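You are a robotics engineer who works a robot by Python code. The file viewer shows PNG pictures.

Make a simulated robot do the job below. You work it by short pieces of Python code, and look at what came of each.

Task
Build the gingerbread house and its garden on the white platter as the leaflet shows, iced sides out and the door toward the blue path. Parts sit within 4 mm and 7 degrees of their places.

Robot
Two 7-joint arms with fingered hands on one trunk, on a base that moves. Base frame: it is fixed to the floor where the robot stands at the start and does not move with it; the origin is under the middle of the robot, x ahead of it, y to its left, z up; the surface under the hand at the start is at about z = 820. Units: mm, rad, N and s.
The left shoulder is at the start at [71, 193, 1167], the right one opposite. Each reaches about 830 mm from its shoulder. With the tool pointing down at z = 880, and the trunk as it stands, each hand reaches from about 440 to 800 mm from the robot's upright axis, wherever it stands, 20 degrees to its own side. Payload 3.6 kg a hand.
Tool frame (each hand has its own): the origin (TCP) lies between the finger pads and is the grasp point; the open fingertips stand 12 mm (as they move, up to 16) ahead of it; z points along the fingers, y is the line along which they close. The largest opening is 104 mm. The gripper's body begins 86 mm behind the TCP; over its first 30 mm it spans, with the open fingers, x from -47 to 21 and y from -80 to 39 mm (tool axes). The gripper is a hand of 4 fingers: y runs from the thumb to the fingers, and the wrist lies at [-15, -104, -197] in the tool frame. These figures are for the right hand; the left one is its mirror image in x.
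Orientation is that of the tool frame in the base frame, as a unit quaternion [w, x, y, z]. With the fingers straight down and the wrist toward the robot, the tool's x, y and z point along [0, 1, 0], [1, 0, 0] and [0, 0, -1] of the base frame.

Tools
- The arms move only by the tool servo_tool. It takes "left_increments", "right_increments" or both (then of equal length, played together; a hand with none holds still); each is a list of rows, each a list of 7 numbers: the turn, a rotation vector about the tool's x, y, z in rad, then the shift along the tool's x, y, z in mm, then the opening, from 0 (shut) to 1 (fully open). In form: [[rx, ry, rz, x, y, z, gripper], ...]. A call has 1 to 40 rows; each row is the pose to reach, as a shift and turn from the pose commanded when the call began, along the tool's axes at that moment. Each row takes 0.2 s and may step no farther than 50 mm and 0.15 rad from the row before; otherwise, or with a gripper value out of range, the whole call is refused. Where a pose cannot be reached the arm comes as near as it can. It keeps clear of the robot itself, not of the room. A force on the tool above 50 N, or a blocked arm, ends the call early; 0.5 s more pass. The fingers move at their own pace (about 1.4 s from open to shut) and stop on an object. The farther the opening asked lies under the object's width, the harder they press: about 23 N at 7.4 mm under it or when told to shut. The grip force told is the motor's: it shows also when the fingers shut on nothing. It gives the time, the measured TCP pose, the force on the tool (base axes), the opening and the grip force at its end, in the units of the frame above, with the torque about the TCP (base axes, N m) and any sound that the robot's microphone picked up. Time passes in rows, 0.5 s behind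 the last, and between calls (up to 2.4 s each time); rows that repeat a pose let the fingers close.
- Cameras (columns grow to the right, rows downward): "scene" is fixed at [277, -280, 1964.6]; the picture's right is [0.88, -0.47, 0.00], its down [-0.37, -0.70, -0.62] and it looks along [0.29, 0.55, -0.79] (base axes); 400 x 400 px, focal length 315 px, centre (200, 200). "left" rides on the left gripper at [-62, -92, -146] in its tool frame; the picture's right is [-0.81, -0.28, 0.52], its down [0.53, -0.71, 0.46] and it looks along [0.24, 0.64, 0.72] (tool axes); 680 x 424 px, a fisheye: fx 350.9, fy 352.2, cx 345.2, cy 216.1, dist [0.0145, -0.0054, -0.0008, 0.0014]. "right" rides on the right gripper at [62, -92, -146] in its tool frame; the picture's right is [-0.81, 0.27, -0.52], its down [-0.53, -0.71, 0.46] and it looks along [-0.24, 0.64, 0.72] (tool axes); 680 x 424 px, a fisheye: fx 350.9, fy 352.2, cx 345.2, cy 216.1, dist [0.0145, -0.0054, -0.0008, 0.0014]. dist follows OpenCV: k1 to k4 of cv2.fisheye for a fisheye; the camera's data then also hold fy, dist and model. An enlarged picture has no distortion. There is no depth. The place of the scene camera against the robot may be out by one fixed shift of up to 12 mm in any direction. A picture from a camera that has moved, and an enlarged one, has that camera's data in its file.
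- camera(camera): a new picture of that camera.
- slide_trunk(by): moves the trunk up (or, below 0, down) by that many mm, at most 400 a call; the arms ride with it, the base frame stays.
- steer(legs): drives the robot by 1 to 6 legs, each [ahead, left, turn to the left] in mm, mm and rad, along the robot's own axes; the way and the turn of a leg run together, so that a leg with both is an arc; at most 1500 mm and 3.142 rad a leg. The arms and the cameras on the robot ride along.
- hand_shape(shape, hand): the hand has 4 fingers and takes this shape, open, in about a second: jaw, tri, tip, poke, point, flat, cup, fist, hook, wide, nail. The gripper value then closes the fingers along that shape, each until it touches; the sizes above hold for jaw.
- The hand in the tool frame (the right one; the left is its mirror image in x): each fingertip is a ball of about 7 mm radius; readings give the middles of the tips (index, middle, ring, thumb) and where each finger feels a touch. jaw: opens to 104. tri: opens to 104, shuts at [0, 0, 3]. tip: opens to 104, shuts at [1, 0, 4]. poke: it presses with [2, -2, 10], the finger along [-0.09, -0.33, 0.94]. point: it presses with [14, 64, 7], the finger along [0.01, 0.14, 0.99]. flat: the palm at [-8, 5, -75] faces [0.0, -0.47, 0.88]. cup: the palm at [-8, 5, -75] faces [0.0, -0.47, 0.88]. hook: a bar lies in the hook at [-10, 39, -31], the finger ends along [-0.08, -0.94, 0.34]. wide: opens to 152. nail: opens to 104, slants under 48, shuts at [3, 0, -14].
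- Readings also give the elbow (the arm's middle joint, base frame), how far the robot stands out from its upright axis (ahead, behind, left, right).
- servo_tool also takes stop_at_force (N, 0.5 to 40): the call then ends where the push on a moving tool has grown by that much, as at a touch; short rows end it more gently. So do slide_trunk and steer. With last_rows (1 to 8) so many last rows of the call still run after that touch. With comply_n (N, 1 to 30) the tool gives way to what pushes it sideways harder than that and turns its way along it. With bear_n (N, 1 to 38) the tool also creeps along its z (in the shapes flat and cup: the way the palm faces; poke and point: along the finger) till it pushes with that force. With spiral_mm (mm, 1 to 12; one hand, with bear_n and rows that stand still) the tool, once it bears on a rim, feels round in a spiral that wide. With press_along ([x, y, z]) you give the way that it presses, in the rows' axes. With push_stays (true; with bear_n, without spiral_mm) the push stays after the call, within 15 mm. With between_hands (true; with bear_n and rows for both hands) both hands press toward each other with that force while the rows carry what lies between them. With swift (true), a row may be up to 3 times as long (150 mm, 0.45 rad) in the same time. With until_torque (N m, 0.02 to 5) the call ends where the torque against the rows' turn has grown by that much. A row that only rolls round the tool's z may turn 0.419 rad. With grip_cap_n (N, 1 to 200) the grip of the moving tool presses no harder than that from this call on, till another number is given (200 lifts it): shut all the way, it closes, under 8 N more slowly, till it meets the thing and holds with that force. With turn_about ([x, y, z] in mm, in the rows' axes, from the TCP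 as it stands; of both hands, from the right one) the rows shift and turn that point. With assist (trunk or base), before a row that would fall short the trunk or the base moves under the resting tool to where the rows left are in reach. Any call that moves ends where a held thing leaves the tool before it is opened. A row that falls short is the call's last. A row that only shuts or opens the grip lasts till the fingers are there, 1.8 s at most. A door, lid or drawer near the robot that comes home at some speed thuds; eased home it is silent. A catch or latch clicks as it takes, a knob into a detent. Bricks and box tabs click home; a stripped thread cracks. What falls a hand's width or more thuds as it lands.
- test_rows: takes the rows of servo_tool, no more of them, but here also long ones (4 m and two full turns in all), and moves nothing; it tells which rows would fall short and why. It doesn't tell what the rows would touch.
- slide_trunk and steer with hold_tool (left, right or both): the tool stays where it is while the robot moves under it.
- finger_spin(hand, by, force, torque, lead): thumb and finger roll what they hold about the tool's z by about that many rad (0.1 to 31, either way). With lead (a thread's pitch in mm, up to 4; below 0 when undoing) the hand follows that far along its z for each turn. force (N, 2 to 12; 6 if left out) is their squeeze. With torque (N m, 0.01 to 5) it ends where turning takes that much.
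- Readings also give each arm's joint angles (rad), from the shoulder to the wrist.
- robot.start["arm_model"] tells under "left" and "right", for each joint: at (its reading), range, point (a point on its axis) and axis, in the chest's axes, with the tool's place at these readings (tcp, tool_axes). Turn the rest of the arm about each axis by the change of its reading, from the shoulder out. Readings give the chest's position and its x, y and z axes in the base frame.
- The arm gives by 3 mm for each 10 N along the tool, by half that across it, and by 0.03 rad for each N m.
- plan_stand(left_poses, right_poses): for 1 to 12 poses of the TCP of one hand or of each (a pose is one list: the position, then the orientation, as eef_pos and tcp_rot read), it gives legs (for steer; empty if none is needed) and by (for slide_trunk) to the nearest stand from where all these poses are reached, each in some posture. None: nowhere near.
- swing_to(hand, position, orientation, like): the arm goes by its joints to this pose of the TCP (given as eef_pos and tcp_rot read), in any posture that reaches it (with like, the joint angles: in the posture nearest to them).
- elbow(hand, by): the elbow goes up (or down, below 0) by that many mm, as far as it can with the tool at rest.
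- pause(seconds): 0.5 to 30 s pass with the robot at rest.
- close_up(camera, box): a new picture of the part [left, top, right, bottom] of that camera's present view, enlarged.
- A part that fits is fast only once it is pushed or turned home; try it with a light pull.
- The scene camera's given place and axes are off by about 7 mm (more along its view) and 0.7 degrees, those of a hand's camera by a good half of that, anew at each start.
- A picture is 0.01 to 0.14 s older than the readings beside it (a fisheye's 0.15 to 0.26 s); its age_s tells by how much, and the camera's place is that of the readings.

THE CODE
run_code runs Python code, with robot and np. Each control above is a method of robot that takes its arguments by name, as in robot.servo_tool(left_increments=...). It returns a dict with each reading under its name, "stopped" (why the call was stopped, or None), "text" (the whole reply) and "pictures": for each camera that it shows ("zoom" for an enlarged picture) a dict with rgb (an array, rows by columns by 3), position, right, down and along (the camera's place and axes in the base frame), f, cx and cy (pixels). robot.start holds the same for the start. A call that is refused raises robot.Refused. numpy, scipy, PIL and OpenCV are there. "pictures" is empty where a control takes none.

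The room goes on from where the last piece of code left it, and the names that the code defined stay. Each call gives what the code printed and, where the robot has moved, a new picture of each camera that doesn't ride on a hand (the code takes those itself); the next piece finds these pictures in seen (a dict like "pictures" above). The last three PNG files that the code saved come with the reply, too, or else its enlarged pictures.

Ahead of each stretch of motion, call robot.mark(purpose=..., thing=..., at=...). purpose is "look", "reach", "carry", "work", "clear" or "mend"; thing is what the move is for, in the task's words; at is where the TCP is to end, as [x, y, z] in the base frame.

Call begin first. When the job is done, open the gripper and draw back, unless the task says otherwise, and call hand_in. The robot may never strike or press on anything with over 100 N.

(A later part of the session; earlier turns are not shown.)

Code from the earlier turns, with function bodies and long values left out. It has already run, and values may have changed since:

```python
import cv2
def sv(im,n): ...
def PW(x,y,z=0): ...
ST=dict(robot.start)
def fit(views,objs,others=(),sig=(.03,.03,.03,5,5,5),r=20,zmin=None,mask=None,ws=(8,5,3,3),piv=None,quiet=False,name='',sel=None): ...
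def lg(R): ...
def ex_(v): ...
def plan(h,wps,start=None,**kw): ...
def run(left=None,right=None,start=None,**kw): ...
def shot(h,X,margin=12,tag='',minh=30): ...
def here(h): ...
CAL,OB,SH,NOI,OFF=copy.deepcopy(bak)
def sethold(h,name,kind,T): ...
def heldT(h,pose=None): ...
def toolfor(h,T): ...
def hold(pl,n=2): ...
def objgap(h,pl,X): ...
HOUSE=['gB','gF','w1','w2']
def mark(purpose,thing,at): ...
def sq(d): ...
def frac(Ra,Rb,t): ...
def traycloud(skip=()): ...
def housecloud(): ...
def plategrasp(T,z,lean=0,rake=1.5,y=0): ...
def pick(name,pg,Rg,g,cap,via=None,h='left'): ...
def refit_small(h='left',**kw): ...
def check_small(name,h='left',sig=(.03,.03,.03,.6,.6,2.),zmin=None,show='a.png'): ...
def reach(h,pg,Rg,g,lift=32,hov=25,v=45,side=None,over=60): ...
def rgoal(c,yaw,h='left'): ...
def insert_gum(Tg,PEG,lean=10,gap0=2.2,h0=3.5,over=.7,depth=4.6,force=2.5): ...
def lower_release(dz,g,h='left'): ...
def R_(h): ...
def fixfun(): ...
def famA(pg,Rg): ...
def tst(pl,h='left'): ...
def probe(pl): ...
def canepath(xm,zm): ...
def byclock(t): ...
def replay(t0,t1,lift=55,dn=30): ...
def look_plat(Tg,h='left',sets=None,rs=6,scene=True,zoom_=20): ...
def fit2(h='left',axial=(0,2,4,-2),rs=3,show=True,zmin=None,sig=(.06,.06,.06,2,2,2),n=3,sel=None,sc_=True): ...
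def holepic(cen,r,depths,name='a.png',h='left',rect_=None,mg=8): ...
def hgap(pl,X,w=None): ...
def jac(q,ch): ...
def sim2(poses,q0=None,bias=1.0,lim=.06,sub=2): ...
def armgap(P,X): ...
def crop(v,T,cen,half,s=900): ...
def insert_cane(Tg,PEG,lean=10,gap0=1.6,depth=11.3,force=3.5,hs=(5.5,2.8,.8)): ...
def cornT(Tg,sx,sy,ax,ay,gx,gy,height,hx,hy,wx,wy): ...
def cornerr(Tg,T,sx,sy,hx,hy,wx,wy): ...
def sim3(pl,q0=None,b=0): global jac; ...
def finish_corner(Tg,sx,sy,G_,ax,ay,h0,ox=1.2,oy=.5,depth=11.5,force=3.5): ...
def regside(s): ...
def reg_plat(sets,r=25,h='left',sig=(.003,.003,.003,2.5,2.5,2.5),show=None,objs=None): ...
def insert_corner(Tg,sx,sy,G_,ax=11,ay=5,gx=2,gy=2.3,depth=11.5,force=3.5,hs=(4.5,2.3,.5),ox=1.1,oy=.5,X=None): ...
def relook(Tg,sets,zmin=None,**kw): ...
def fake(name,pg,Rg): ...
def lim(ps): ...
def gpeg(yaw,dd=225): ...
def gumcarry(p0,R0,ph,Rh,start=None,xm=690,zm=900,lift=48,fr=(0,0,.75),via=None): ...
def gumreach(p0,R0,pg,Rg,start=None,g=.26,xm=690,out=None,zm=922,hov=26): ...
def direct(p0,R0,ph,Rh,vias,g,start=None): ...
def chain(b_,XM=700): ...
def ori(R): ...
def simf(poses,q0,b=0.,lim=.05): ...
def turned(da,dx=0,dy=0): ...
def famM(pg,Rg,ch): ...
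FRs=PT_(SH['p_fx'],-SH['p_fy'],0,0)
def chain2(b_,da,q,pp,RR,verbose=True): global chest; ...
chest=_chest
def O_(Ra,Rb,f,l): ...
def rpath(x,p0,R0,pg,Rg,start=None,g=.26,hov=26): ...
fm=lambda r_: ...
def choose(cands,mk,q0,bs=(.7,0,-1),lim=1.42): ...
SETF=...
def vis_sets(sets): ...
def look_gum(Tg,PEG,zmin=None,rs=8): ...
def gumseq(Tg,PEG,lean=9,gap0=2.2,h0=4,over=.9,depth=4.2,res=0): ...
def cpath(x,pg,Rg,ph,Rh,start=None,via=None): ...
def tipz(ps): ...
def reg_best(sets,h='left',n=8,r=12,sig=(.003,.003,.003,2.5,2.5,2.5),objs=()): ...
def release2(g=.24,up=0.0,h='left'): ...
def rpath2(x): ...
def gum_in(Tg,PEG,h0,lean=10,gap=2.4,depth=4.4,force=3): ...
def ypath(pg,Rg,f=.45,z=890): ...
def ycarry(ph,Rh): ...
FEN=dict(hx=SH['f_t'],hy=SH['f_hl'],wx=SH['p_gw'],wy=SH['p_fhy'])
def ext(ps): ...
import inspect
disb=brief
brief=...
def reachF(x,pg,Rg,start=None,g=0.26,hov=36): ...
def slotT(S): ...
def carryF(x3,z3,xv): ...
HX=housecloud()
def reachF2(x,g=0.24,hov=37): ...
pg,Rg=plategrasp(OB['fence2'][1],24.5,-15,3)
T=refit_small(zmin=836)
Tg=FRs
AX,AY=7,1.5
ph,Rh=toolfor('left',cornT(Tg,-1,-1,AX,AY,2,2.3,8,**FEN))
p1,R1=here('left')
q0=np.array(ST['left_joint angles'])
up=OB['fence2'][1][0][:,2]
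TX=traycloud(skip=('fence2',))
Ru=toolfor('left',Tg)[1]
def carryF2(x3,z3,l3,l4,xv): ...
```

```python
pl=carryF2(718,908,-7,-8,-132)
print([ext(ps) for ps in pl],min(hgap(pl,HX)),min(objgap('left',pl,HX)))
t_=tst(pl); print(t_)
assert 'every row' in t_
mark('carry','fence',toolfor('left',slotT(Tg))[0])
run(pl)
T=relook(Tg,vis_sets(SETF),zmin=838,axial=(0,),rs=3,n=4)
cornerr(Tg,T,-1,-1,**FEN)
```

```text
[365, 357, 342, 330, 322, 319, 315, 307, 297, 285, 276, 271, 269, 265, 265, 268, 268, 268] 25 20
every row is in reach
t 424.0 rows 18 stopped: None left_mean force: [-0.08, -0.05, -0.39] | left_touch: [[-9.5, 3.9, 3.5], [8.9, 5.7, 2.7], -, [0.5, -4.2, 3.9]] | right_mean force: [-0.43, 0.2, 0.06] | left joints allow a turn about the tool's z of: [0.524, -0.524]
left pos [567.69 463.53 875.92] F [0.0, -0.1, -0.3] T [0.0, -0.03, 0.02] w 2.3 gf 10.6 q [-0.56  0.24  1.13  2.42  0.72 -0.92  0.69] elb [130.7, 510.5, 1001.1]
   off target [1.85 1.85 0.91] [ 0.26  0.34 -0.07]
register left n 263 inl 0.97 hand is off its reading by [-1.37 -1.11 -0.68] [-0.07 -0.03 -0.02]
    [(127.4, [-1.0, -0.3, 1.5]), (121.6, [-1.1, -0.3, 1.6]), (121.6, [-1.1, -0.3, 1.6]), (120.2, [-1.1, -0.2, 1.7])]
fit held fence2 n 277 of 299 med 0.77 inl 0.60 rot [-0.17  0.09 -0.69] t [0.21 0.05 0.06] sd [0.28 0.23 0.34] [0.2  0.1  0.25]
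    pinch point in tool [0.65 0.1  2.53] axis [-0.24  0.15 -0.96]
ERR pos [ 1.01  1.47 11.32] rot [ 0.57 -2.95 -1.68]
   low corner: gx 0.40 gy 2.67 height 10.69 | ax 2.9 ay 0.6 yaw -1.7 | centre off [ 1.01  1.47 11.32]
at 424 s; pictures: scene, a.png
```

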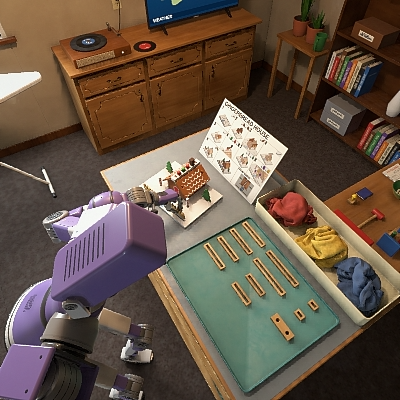

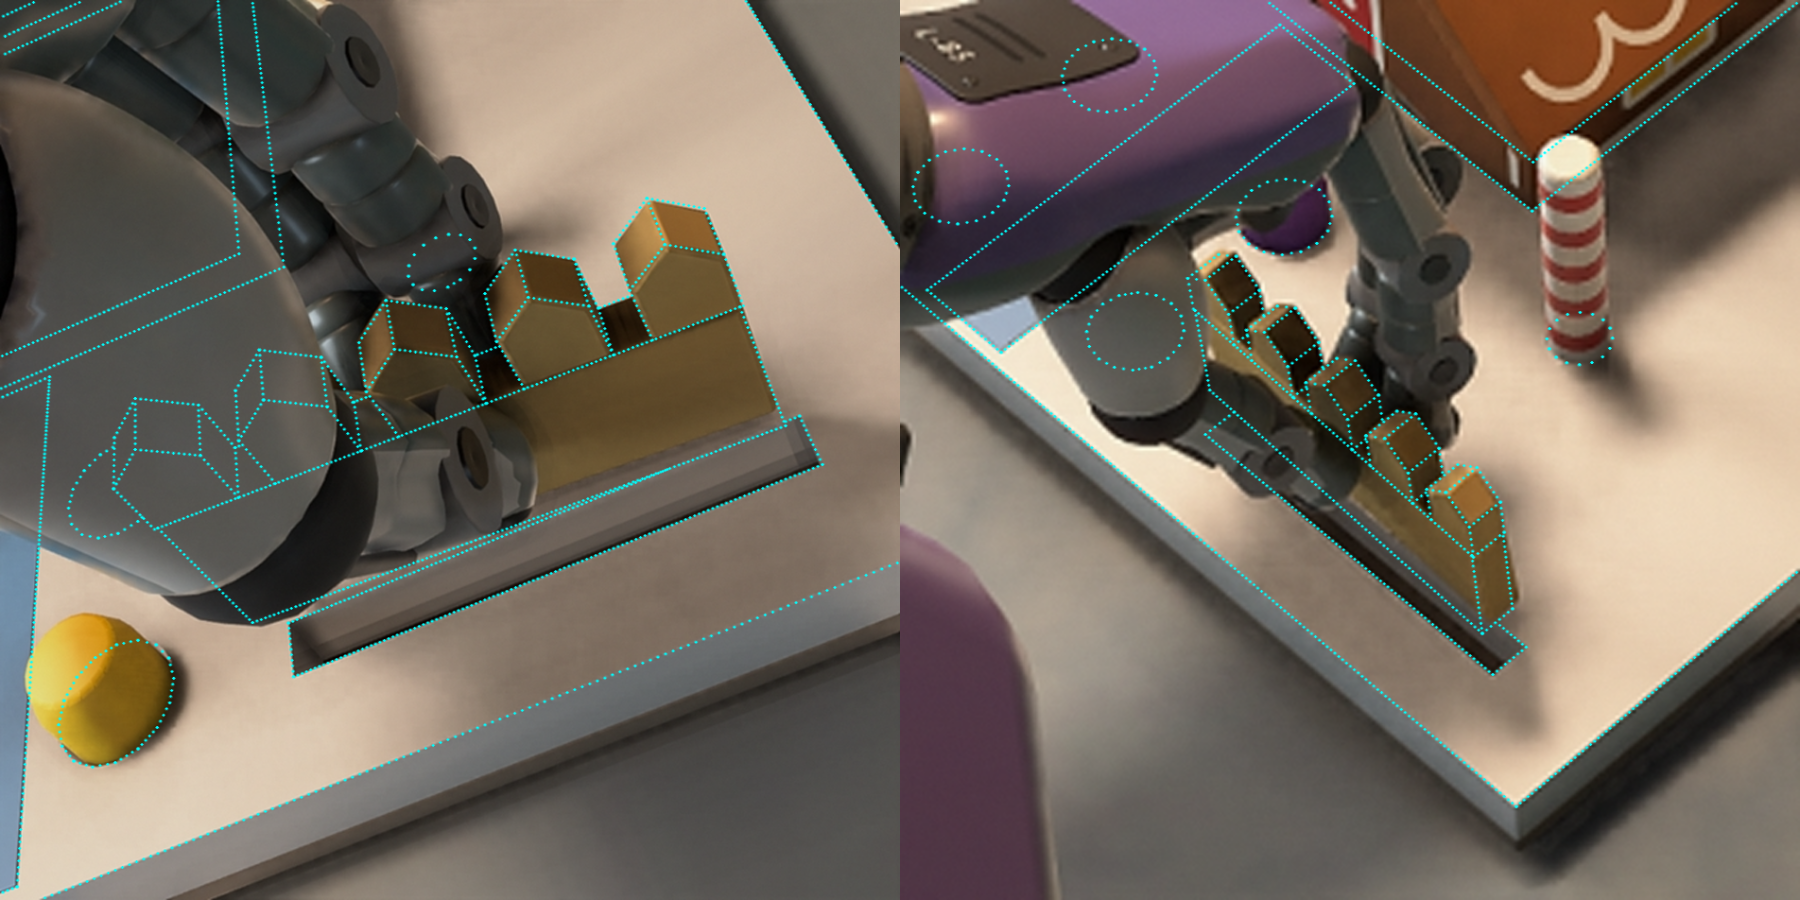

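```python
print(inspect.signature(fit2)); disb(fit2)
```

```text
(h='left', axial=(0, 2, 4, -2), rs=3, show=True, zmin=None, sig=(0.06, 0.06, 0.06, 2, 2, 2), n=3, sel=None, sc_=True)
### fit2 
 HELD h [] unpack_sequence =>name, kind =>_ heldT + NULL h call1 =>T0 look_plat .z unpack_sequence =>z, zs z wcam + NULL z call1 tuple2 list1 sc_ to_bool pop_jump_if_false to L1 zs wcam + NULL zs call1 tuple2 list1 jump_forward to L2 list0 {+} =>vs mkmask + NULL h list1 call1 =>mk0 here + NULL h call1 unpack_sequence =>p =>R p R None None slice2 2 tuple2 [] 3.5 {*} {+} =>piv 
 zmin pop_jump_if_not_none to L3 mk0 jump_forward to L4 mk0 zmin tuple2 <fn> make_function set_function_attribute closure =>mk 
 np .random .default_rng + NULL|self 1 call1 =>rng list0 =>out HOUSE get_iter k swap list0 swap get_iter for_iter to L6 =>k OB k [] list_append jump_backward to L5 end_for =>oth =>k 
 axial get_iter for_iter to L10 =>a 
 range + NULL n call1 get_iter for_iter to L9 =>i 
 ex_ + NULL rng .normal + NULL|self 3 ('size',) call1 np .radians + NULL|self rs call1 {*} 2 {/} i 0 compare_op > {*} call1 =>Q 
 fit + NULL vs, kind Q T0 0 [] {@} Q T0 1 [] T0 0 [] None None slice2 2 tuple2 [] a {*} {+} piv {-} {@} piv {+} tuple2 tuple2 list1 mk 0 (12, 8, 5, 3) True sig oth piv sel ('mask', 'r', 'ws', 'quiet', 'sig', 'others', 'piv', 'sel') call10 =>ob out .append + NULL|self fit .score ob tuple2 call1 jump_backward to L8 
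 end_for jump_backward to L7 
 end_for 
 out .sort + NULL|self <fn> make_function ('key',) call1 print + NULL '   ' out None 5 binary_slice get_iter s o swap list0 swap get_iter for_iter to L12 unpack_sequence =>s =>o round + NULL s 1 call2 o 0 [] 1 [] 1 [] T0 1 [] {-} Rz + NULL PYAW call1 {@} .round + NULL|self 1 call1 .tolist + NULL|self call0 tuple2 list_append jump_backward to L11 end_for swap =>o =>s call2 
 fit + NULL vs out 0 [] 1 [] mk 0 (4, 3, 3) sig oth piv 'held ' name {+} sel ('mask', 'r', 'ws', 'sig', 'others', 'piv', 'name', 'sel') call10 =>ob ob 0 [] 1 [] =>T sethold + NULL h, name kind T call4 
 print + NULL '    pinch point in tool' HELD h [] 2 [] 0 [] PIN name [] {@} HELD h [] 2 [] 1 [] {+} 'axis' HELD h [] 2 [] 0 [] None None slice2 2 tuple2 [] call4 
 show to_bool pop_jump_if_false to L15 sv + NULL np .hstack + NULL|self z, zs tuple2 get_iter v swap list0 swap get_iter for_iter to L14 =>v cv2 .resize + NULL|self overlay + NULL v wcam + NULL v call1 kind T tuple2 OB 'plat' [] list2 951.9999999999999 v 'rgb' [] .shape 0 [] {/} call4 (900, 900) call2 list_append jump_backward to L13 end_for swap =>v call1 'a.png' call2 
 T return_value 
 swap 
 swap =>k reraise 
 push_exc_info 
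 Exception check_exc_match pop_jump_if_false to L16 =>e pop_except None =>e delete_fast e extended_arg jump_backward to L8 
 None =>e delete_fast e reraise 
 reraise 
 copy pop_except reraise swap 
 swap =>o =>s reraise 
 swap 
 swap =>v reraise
at 424 s; pictures: none, as the robot has not moved
```

```python
T0=heldT('left'); piv=T0[1]+T0[0]@np.array([0,0,30.])
best=[]
for a in (-2.5,-4.5,-6.5):
    Q=ex_(Tg[0][:,1]*np.radians(a))
    sethold('left','fence2','fence',(Q@T0[0],Q@(T0[1]-piv)+piv))
    T=fit2(axial=(0,),rs=1.5,n=3,zmin=838,show=False)
    best.append((fit.score,T)); cornerr(Tg,T,-1,-1,**FEN)
best.sort(key=lambda b:-b[0]); print([b[0] for b in best])
sethold('left','fence2','fence',best[0][1])
T=fit2(axial=(0,),rs=1,n=1,zmin=838); cornerr(Tg,T,-1,-1,**FEN)
```

```text
[(166.7, [0.5, 0.0, 0.4]), (166.3, [0.5, 0.0, 0.4]), (164.4, [0.5, 0.1, 0.4])]
fit held fence2 n 287 of 302 med 0.50 inl 0.74 rot [-0.09 -0.02 -0.09] t [ 0.02  0.02 -0.01] sd [0.28 0.2  0.3 ] [0.17 0.1  0.22]
    pinch point in tool [0.55 0.83 2.29] axis [-0.24  0.1  -0.97]
   low corner: gx 1.72 gy 2.76 height 10.84 | ax 5.8 ay 0.7 yaw -2.5 | centre off [ 2.88  1.47 11.81]
    [(167.0, [-0.5, 0.0, 0.3]), (165.5, [-0.4, -0.0, 0.3]), (165.5, [-0.5, 0.0, 0.3])]
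fit held fence2 n 292 of 307 med 0.46 inl 0.73 rot [0.02 0.03 0.01] t [-0.03  0.03  0.04] sd [0.28 0.2  0.3 ] [0.17 0.1  0.22]
    pinch point in tool [0.56 0.82 2.26] axis [-0.24  0.1  -0.97]
   low corner: gx 1.74 gy 2.80 height 10.81 | ax 5.8 ay 0.8 yaw -2.5 | centre off [ 2.87  1.51 11.83]
    [(183.4, [-0.1, -0.1, 0.6]), (182.1, [-0.1, -0.1, 0.5]), (182.0, [-0.1, -0.1, 0.6])]
fit held fence2 n 297 of 310 med 0.49 inl 0.77 rot [-0.06 -0.02 -0.06] t [ 0.   -0.01  0.01] sd [0.26 0.19 0.28] [0.17 0.1  0.22]
    pinch point in tool [0.43 1.21 2.07] axis [-0.23  0.06 -0.97]
   low corner: gx 2.81 gy 2.65 height 11.14 | ax 8.3 ay 0.6 yaw -3.0 | centre off [ 4.25  1.32 12.26]
[181.49134544717916, 176.4216072172384, 171.60293273041952]
    [(181.9, [-0.0, 0.0, -0.0])]
fit held fence2 n 297 of 310 med 0.50 inl 0.77 rot [-0.06 -0.01 -0.05] t [ 0.   -0.01  0.  ] sd [0.26 0.19 0.28] [0.17 0.1  0.22]
    pinch point in tool [0.43 1.21 2.07] axis [-0.23  0.06 -0.97]
   low corner: gx 2.80 gy 2.66 height 11.14 | ax 8.3 ay 0.6 yaw -3.0 | centre off [ 4.25  1.32 12.26]
at 424 s; pictures: a.png
```

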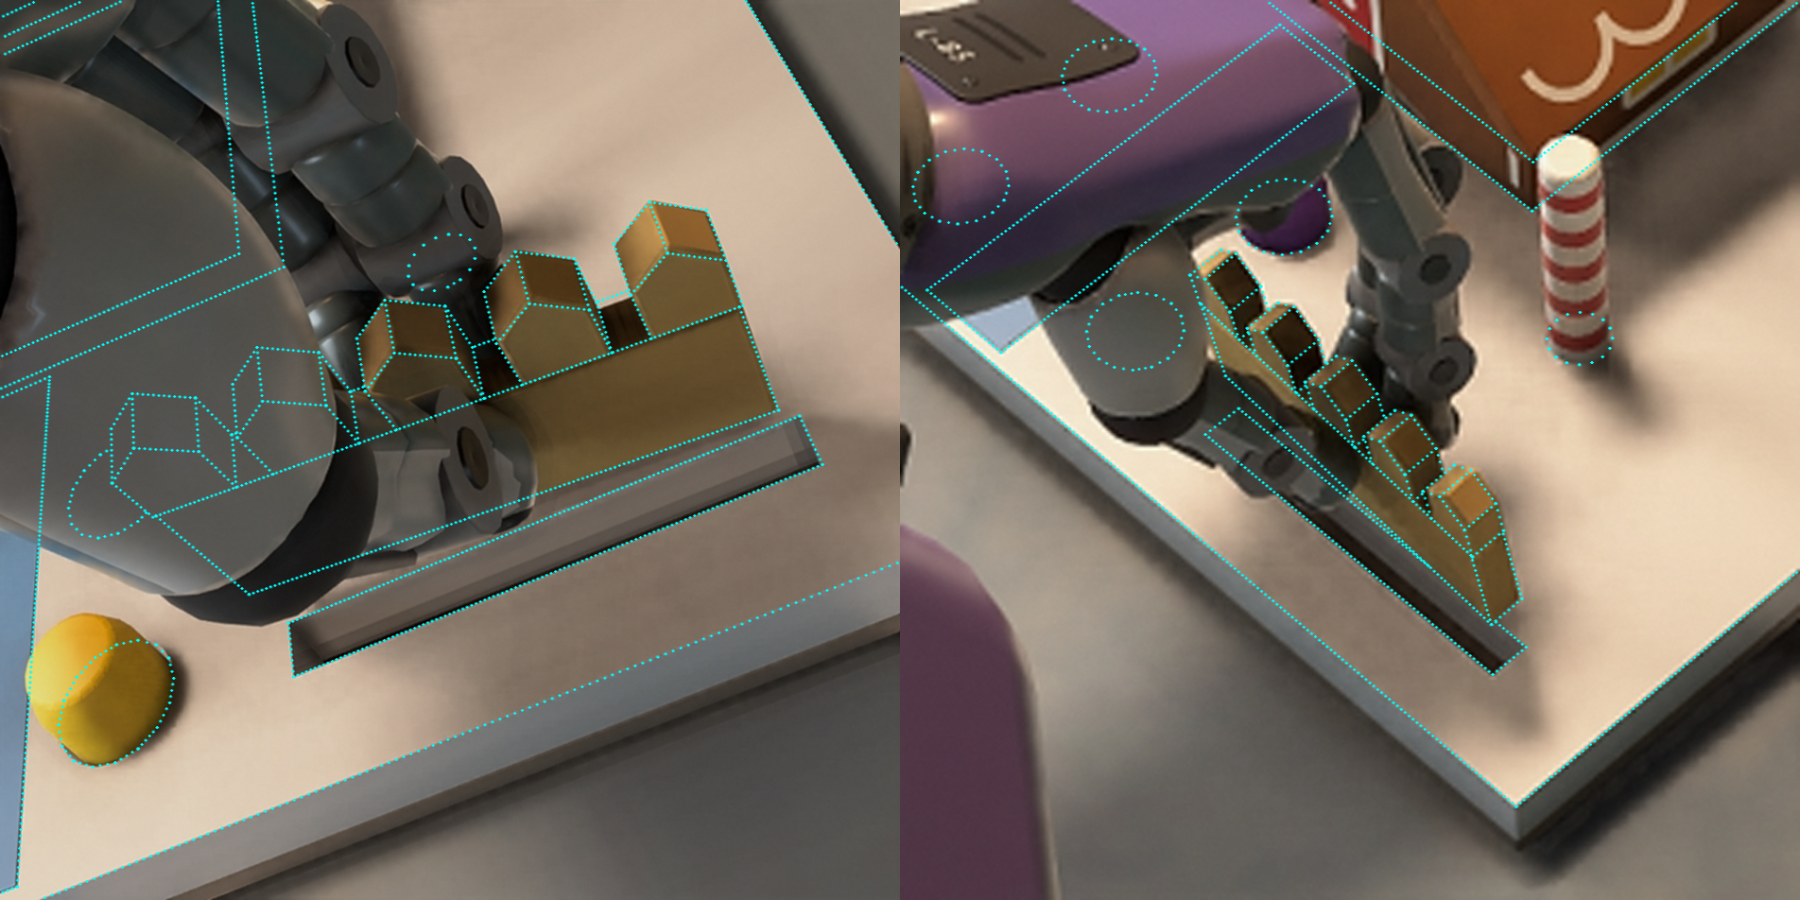

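```python
AX,AY=8,1.5
ph,Rh=toolfor('left',cornT(Tg,-1,-1,AX,AY,2,1.8,3,**FEN))
pl=hold(plan('left',[(ph,Rh,0)],v=5,w=0.03,acc=1,dec=1),1)
print(len(pl),[ext(ps) for ps in pl],hgap(pl,HX),tipz(toolfor('left',slotT(Tg))))
t_=tst(pl); print(t_); assert 'every row' in t_
run(pl)
T=relook(Tg,vis_sets(SETF),zmin=838,axial=(0,),rs=2,n=4)
cornerr(Tg,T,-1,-1,**FEN)
```

```text
4 [266, 263, 262, 262] [26, 27, 26, 26] 0.9
every row is in reach
t 425.1 rows 4 stopped: None left_touch: [[-9.4, 4.0, 3.7], [9.2, 4.8, 3.8], -, [-0.4, -4.2, 3.4]] | left joints allow a turn about the tool's z of: [0.524, -0.349]
left pos [564.77 461.14 867.48] F [0.1, 0.4, -1.0] T [-0.03, -0.01, 0.03] w 2.3 gf 11.0 q [-0.51  0.21  1.09  2.44  0.62 -0.96  0.73] elb [128.4, 498.5, 988.7]
   off target [ 0.76  0.71 -0.09] [ 0.12 -0.36 -0.24]
register left n 205 inl 0.96 hand is off its reading by [-0.66 -0.98 -0.02] [-0.06 -0.05 -0.07]
    [(175.0, [-0.3, -0.0, 0.0]), (175.0, [-0.3, -0.0, 0.0]), (175.0, [-0.3, 0.0, 0.0]), (174.5, [-0.3, -0.0, 0.0])]
fit held fence2 n 286 of 302 med 0.49 inl 0.75 rot [ 0.01 -0.    0.01] t [-0.03 -0.01  0.03] sd [0.26 0.19 0.29] [0.18 0.1  0.23]
    pinch point in tool [0.4  1.   1.95] axis [-0.23  0.06 -0.97]
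ERR pos [1.2  0.36 4.55] rot [ 1.45 -8.29  0.03]
   low corner: gx 1.86 gy 1.46 height 3.00 | ax 8.3 ay 1.4 yaw 0.0 | centre off [1.2  0.36 4.55]
at 425 s; pictures: scene, a.png
```

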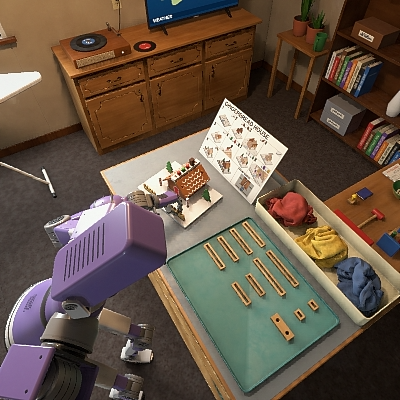

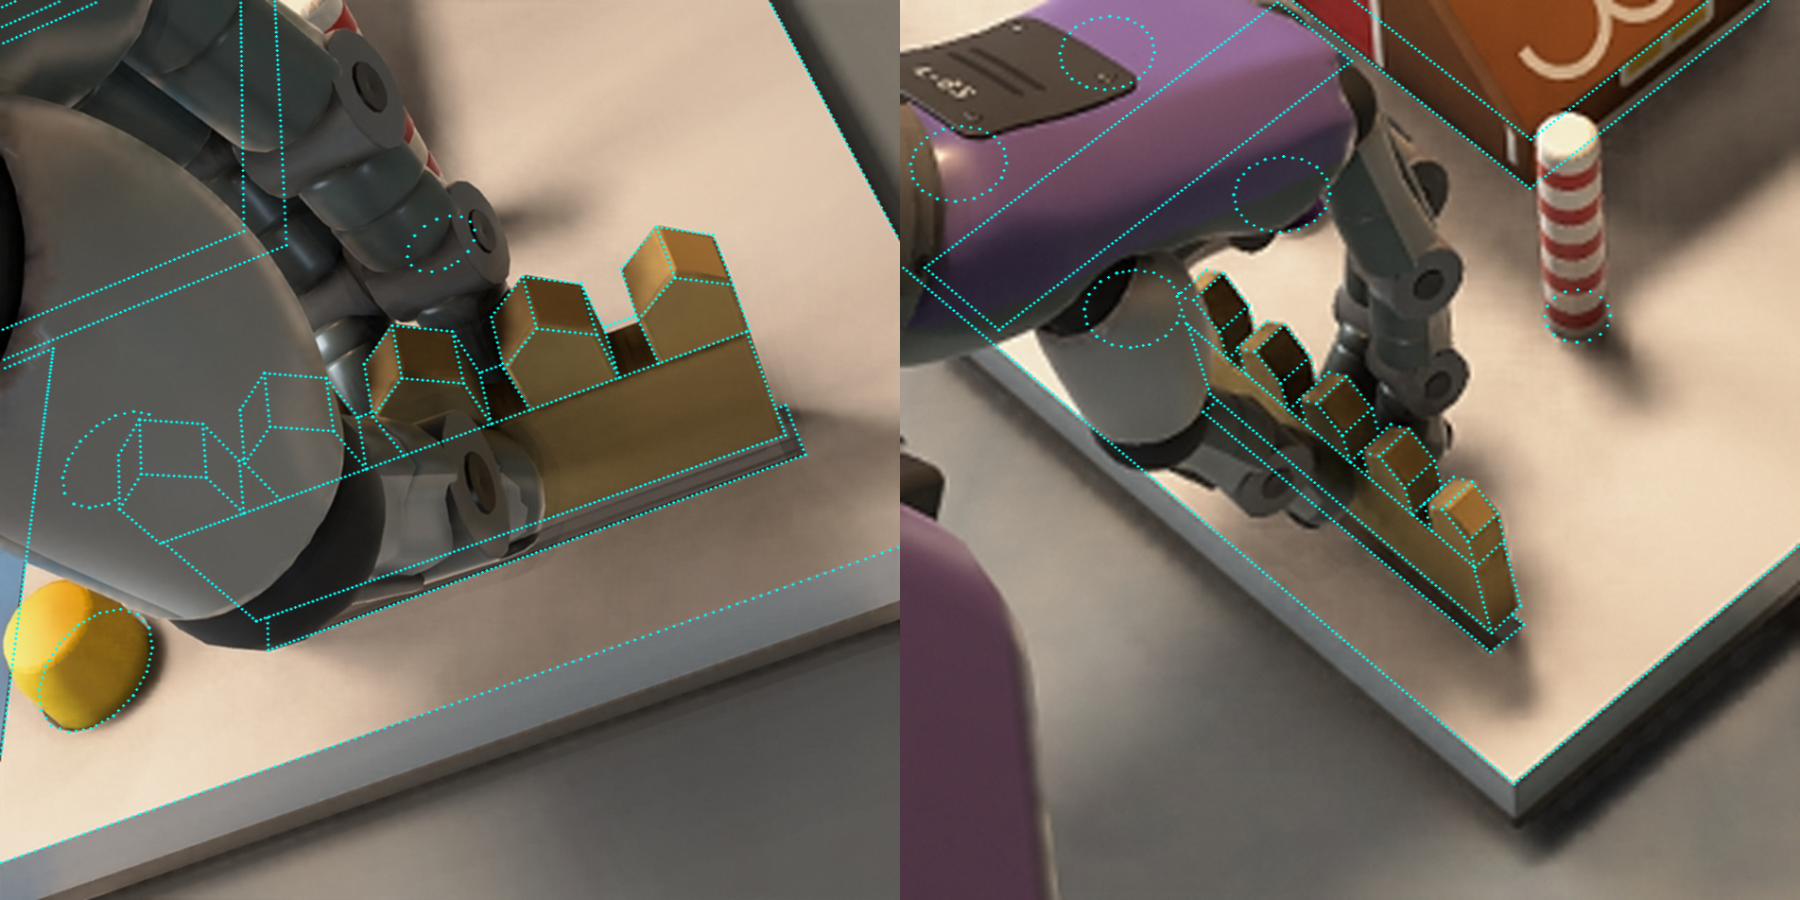

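```python
r=insert_corner(Tg,-1,-1,FEN,ax=AX,ay=AY,gx=2,gy=1.6,depth=10.5,force=3.5,hs=(1.9,0.6),ox=1.0,oy=0.4)
T=relook(Tg,vis_sets(SETF),zmin=838,axial=(0,),rs=2,n=4)
cornerr(Tg,T,-1,-1,**FEN)
```

```text
gaps [26, 25, 25, 26, 28, 27, 25, 22, 19, 16, 16, 16, 16] q [-0.52  0.31  1.1   2.37  0.74 -1.06  0.76] err 0.0 marg 0.07 step 0.04 cam 93 q6 0.96 elb 985 ext (260, 282)
t 427.2 rows 13 stopped: stopped in row 8 (left hand): the force on the tool changed by as much as was asked; the commanded pose now lies on the row's line, as far along as the tool got left_touch: [[-9.3, 4.0, 4.2], [9.1, 4.8, 3.5], -, [-0.2, -4.3, 2.7]] | left joints allow a turn about the tool's z of: [0.524, -0.349] | stopped in row 8 (left hand): the force on the tool changed by as much as was asked; the commanded pose now lies on the row's line, as far along as the tool got
left pos [561.86 459.58 863.44] F [1.2, 1.3, 0.0] T [0.03, -0.03, 0.0] w 2.1 gf 11.4 q [-0.5   0.2   1.08  2.44  0.6  -0.98  0.74] elb [128.2, 496.5, 984.9]
   off target [-4.41 -1.57 10.6 ] [ 3.72 -6.54  0.57]
register left n 142 inl 0.99 hand is off its reading by [ 0.9  -1.52 -0.87] [-0.05 -0.03 -0.01]
    [(148.9, [0.2, 0.6, -0.1]), (148.5, [0.2, 0.2, -0.2]), (148.4, [0.1, 0.5, -0.1]), (148.0, [0.2, 0.5, -0.1])]
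fit held fence2 n 232 of 254 med 0.47 inl 0.77 rot [ 0.23 -0.36 -0.04] t [0.07 0.06 0.02] sd [0.41 0.52 0.38] [0.22 0.13 0.25]
    pinch point in tool [0.85 0.69 1.94] axis [-0.24  0.03 -0.97]
ERR pos [-0.72 -0.54 -0.44] rot [ 2.05 -9.12  0.34]
   low corner: gx 0.20 gy 0.55 height -2.44 | ax 9.1 ay 2.1 yaw 0.3 | centre off [-0.72 -0.54 -0.44]
at 427 s; pictures: scene, a.png
```

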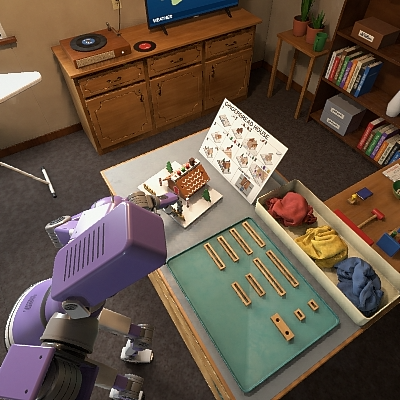

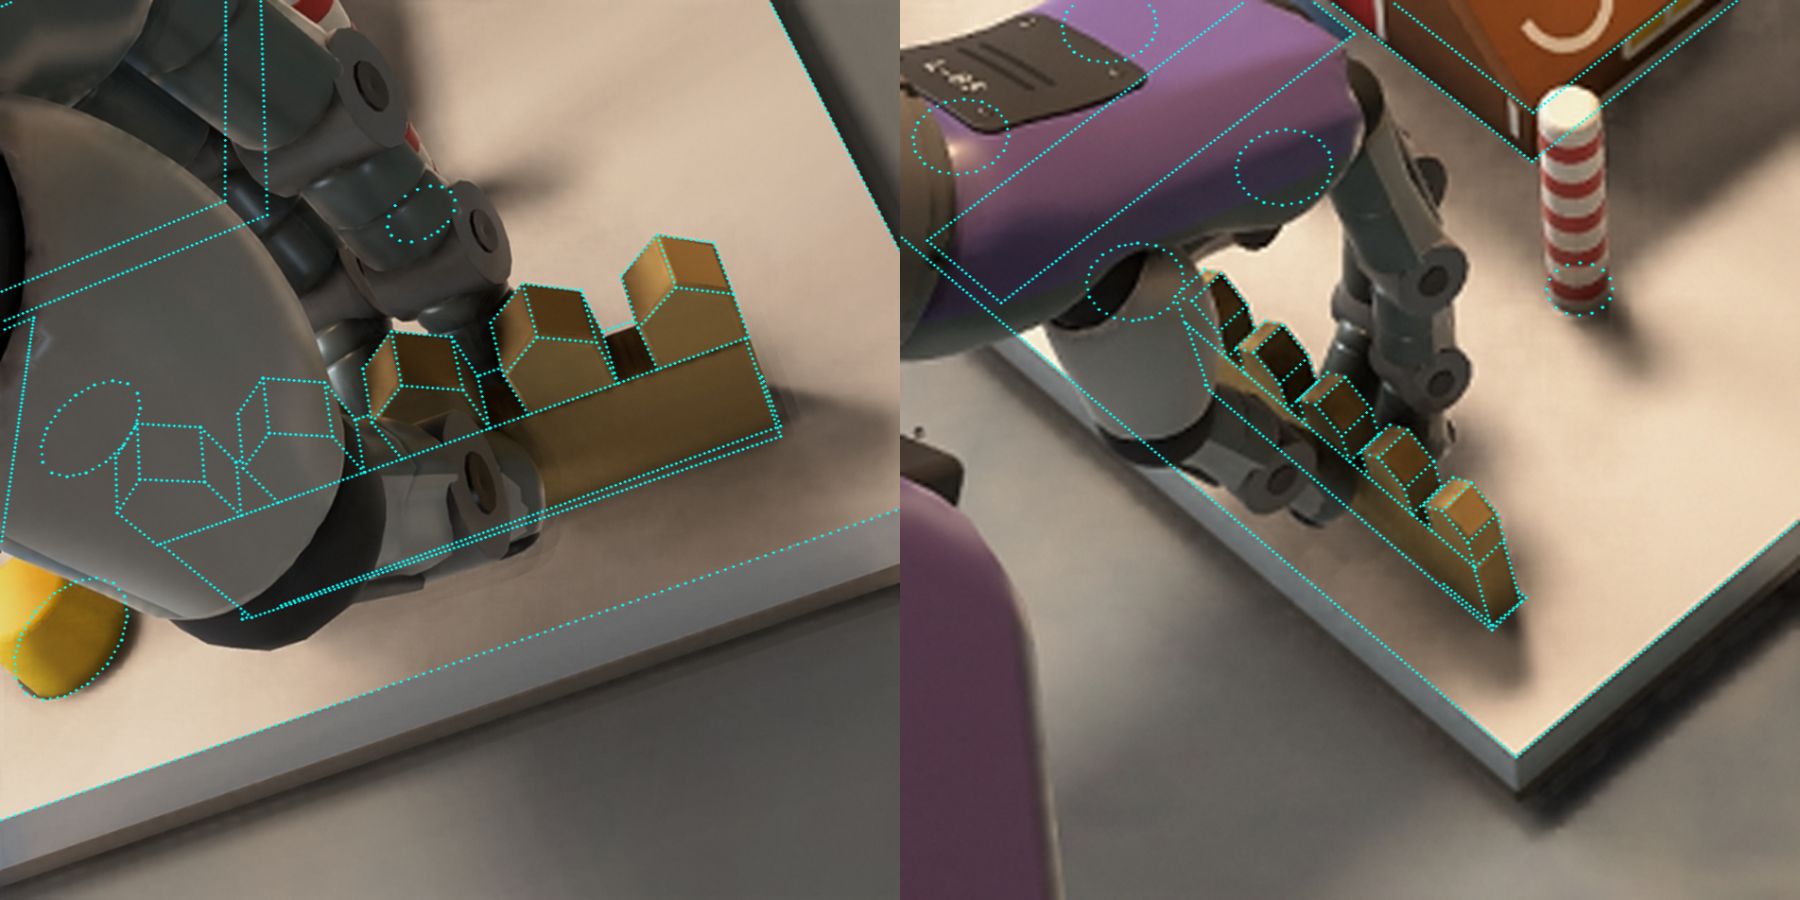

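```python
stp_=[(8,1.8,0.15,0.5,-2.55),(6.2,1.3,0.1,0.45,-2.9),(4.2,.8,0.05,.45,-3.6),(2.2,.35,.1,.6,-4.7),(.6,0.05,.2,.8,-6.3),(0,0,.35,1,-8.5),(0,0,.4,1,-10.5),(0,0,.4,1,-10.5)]
pl=[toolfor('left',cornT(Tg,-1,-1,*s_,**FEN))+(0.0,) for s_ in stp_]
print(hgap(pl,HX))
r=run(pl,stop_at_force=4.5)
T=relook(Tg,vis_sets(SETF),zmin=838,axial=(0,),rs=2,n=4)
cornerr(Tg,T,-1,-1,**FEN)
```

```text
[25, 22, 20, 17, 15, 14, 14, 14]
t 429.0 rows 8 stopped: None left_touch: [[-8.7, 4.0, 4.3], [9.1, 5.6, 5.0], -, [-0.1, -4.2, 2.9]] | left joints allow a turn about the tool's z of: [3.84, -1.92]
left pos [567.16 461.66 854.27] F [-0.4, 1.9, 0.7] T [0.0, -0.03, 0.01] w 2.2 gf 10.9 q [-0.53  0.33  1.11  2.35  0.77 -1.08  0.76] elb [155.0, 520.6, 997.2]
   off target [0.33 0.83 1.28] [ 0.18 -0.32 -0.15]
register left n 110 inl 0.97 hand is off its reading by [-0.51 -1.51  0.36] [-0.04 -0.01  0.05]
    [(141.7, [-0.1, -0.1, -0.2]), (141.5, [-0.2, -0.1, -0.3]), (141.2, [-0.2, -0.1, -0.3]), (141.1, [-0.2, -0.1, -0.3])]
fit held fence2 n 239 of 246 med 0.54 inl 0.72 rot [-0.04  0.1   0.03] t [ 0.01 -0.01 -0.07] sd [0.49 0.53 0.37] [0.22 0.13 0.31]
    pinch point in tool [0.93 0.92 2.26] axis [-0.24  0.05 -0.97]
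ERR pos [-0.5  -0.72 -9.18] rot [-0.17  0.59  0.14]
   low corner: gx 0.13 gy 0.34 height -9.02 | ax -0.6 ay -0.2 yaw 0.1 | centre off [-0.5  -0.72 -9.18]
at 429 s; pictures: scene, a.png
```

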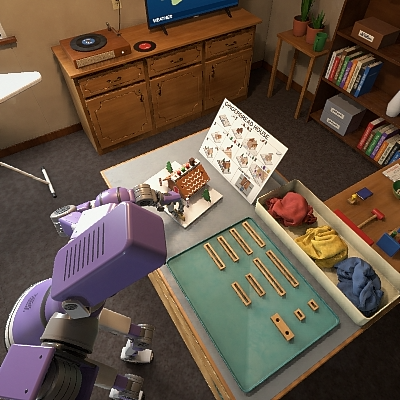

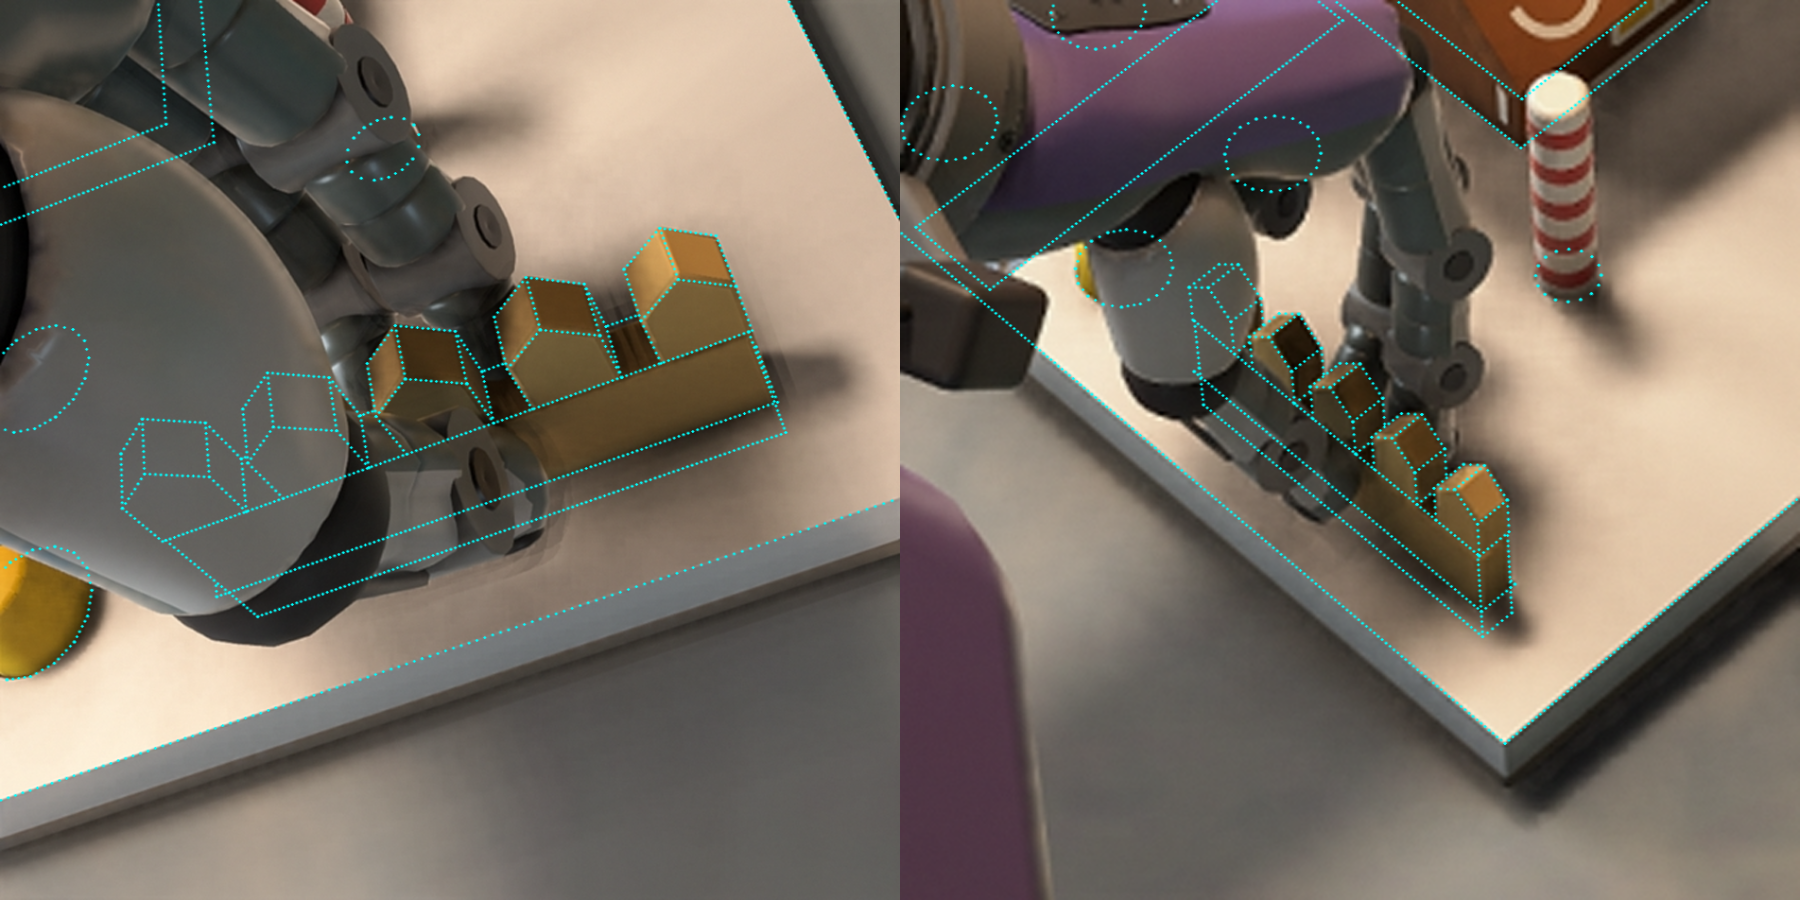

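```python
lower_release(1.8,0.2)
OB['fence2']=('fence',slotT(Tg)); HOUSE.append('fence2'); HX=housecloud()
brief('left')
reg_plat(vis_sets(SETF))
check_small('fence2',zmin=838.5)
```

```text
t 430.8 None w 24.2 touch [None, [12.2, 19.8, 12.1], None, None] F [0.0, 0.9, 1.3] []
left pos [567.55 460.57 851.9 ] F [0.0, 0.9, 1.3] T [0.01, -0.05, 0.0] w 24.2 gf 0.1 q [-0.52  0.33  1.11  2.35  0.77 -1.08  0.76] elb [155.1, 520.6, 1000.1]
register left n 99 inl 1.00 hand is off its reading by [-0.46 -0.5  -0.09] [-0.   -0.01 -0.06]
fit fence2 n 244 of 258 med 0.54 inl 0.74 rot [ 0.81 -0.81  0.85] t [ 0.37 -0.19  0.16] sd [0.41 0.47 0.31] [0.3  0.26 0.31]
   fence2 off its place by [ 0.29 -0.29  0.16] tilt 1.1
at 431 s; pictures: scene, a.png
```

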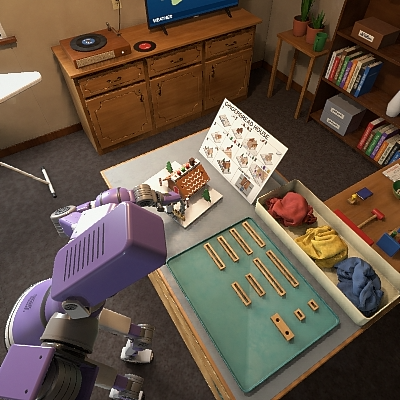

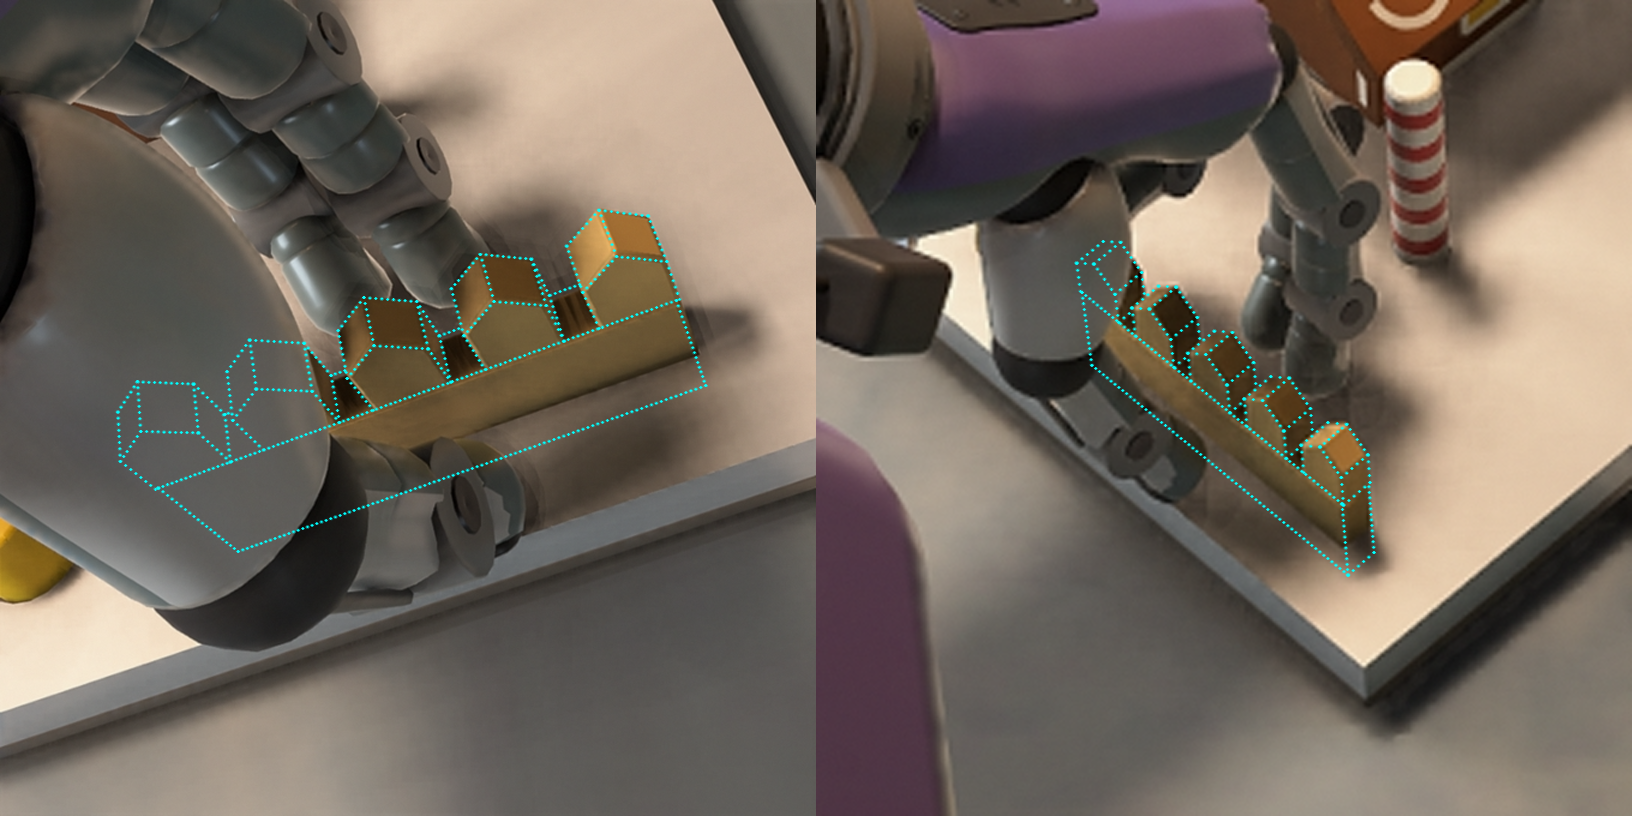

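```python
p0,R0=here('left'); q0=np.array(ST['left_joint angles']); CH=chest()
pend=PW(-262,70,165)
w=[(p0+[0,0,36],R0,0.22,8),(PW(-165,-40,100),R0,0.3,40),(pend,R0,1.0)]
pl=hold(plan('left',w,v=40,w=0.12,acc=2.5,dec=3))
print(len(pl),[ext(ps) for ps in pl],hgap(pl,HX),[round(ps[2],2) for ps in pl],sep='\n')
d=sim2(pl,q0,0); print(sq(d),min(armgap(P,HX) for P in d['P']))
print(tst(pl))
```

```text
12
[283, 275, 273, 276, 281, 287, 297, 309, 318, 321, 321, 321]
[5, 10, 28, 39, 57, 77, 101, 120, 132, 135, 135, 135]
[np.float64(0.2), np.float64(0.22), np.float64(0.25), np.float64(0.31), np.float64(0.43), np.float64(0.59), np.float64(0.76), np.float64(0.89), np.float64(0.97), np.float64(1.0), np.float64(1.0), np.float64(1.0)]
q [-0.83 -0.05  1.83  2.22  1.72 -1.21  0.09] err 0.0 marg 0.11 step 0.15 cam 93 q6 1.09 elb 1001 ext (271, 320) 150
every row is in reach
at 431 s; pictures: scene
```

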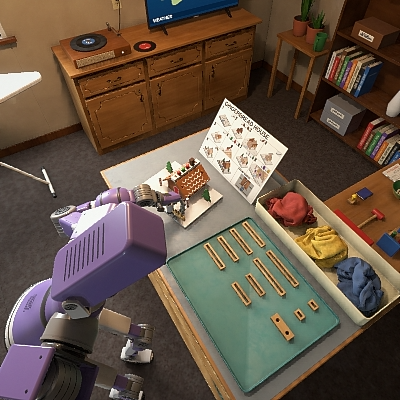

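```python
pl=[(ps[0],ps[1],0.2 if i<2 else ps[2]) for i,ps in enumerate(pl)]
pl=pl[:-1]
mark('clear','fence',pend)
run(pl)
zs=shot('scene',np.array([PW(x_,y_,z_) for x_ in(-168,78) for y_ in(-162,162) for z_ in(0,130)]),margin=2,minh=20)
sv(cv2.resize(zs['rgb'],(1300,1300),interpolation=cv2.INTER_CUBIC),'b.png')
pc=robot.camera(camera='left')['pictures']['left']
sv(cv2.resize(pc['rgb'],None,fx=2,fy=2,interpolation=cv2.INTER_CUBIC),'a.png')
```

```text
t 433.5 rows 11 stopped: None left joints allow a turn about the tool's z of: [2.443, -1.92]
left pos [ 405.6   585.35 1001.88] F [-0.7, -0.1, 0.3] T [-0.02, -0.01, 0.0] w 94.3 gf 0.1 q [-0.77 -0.03  1.87  2.21  1.69 -1.28  0.1 ] elb [41.9, 474.6, 1077.1]
   off target [ 1.2   2.22 -0.54] [-0.02  0.01  0.02]
at 435 s; pictures: scene, b.png, a.png
```

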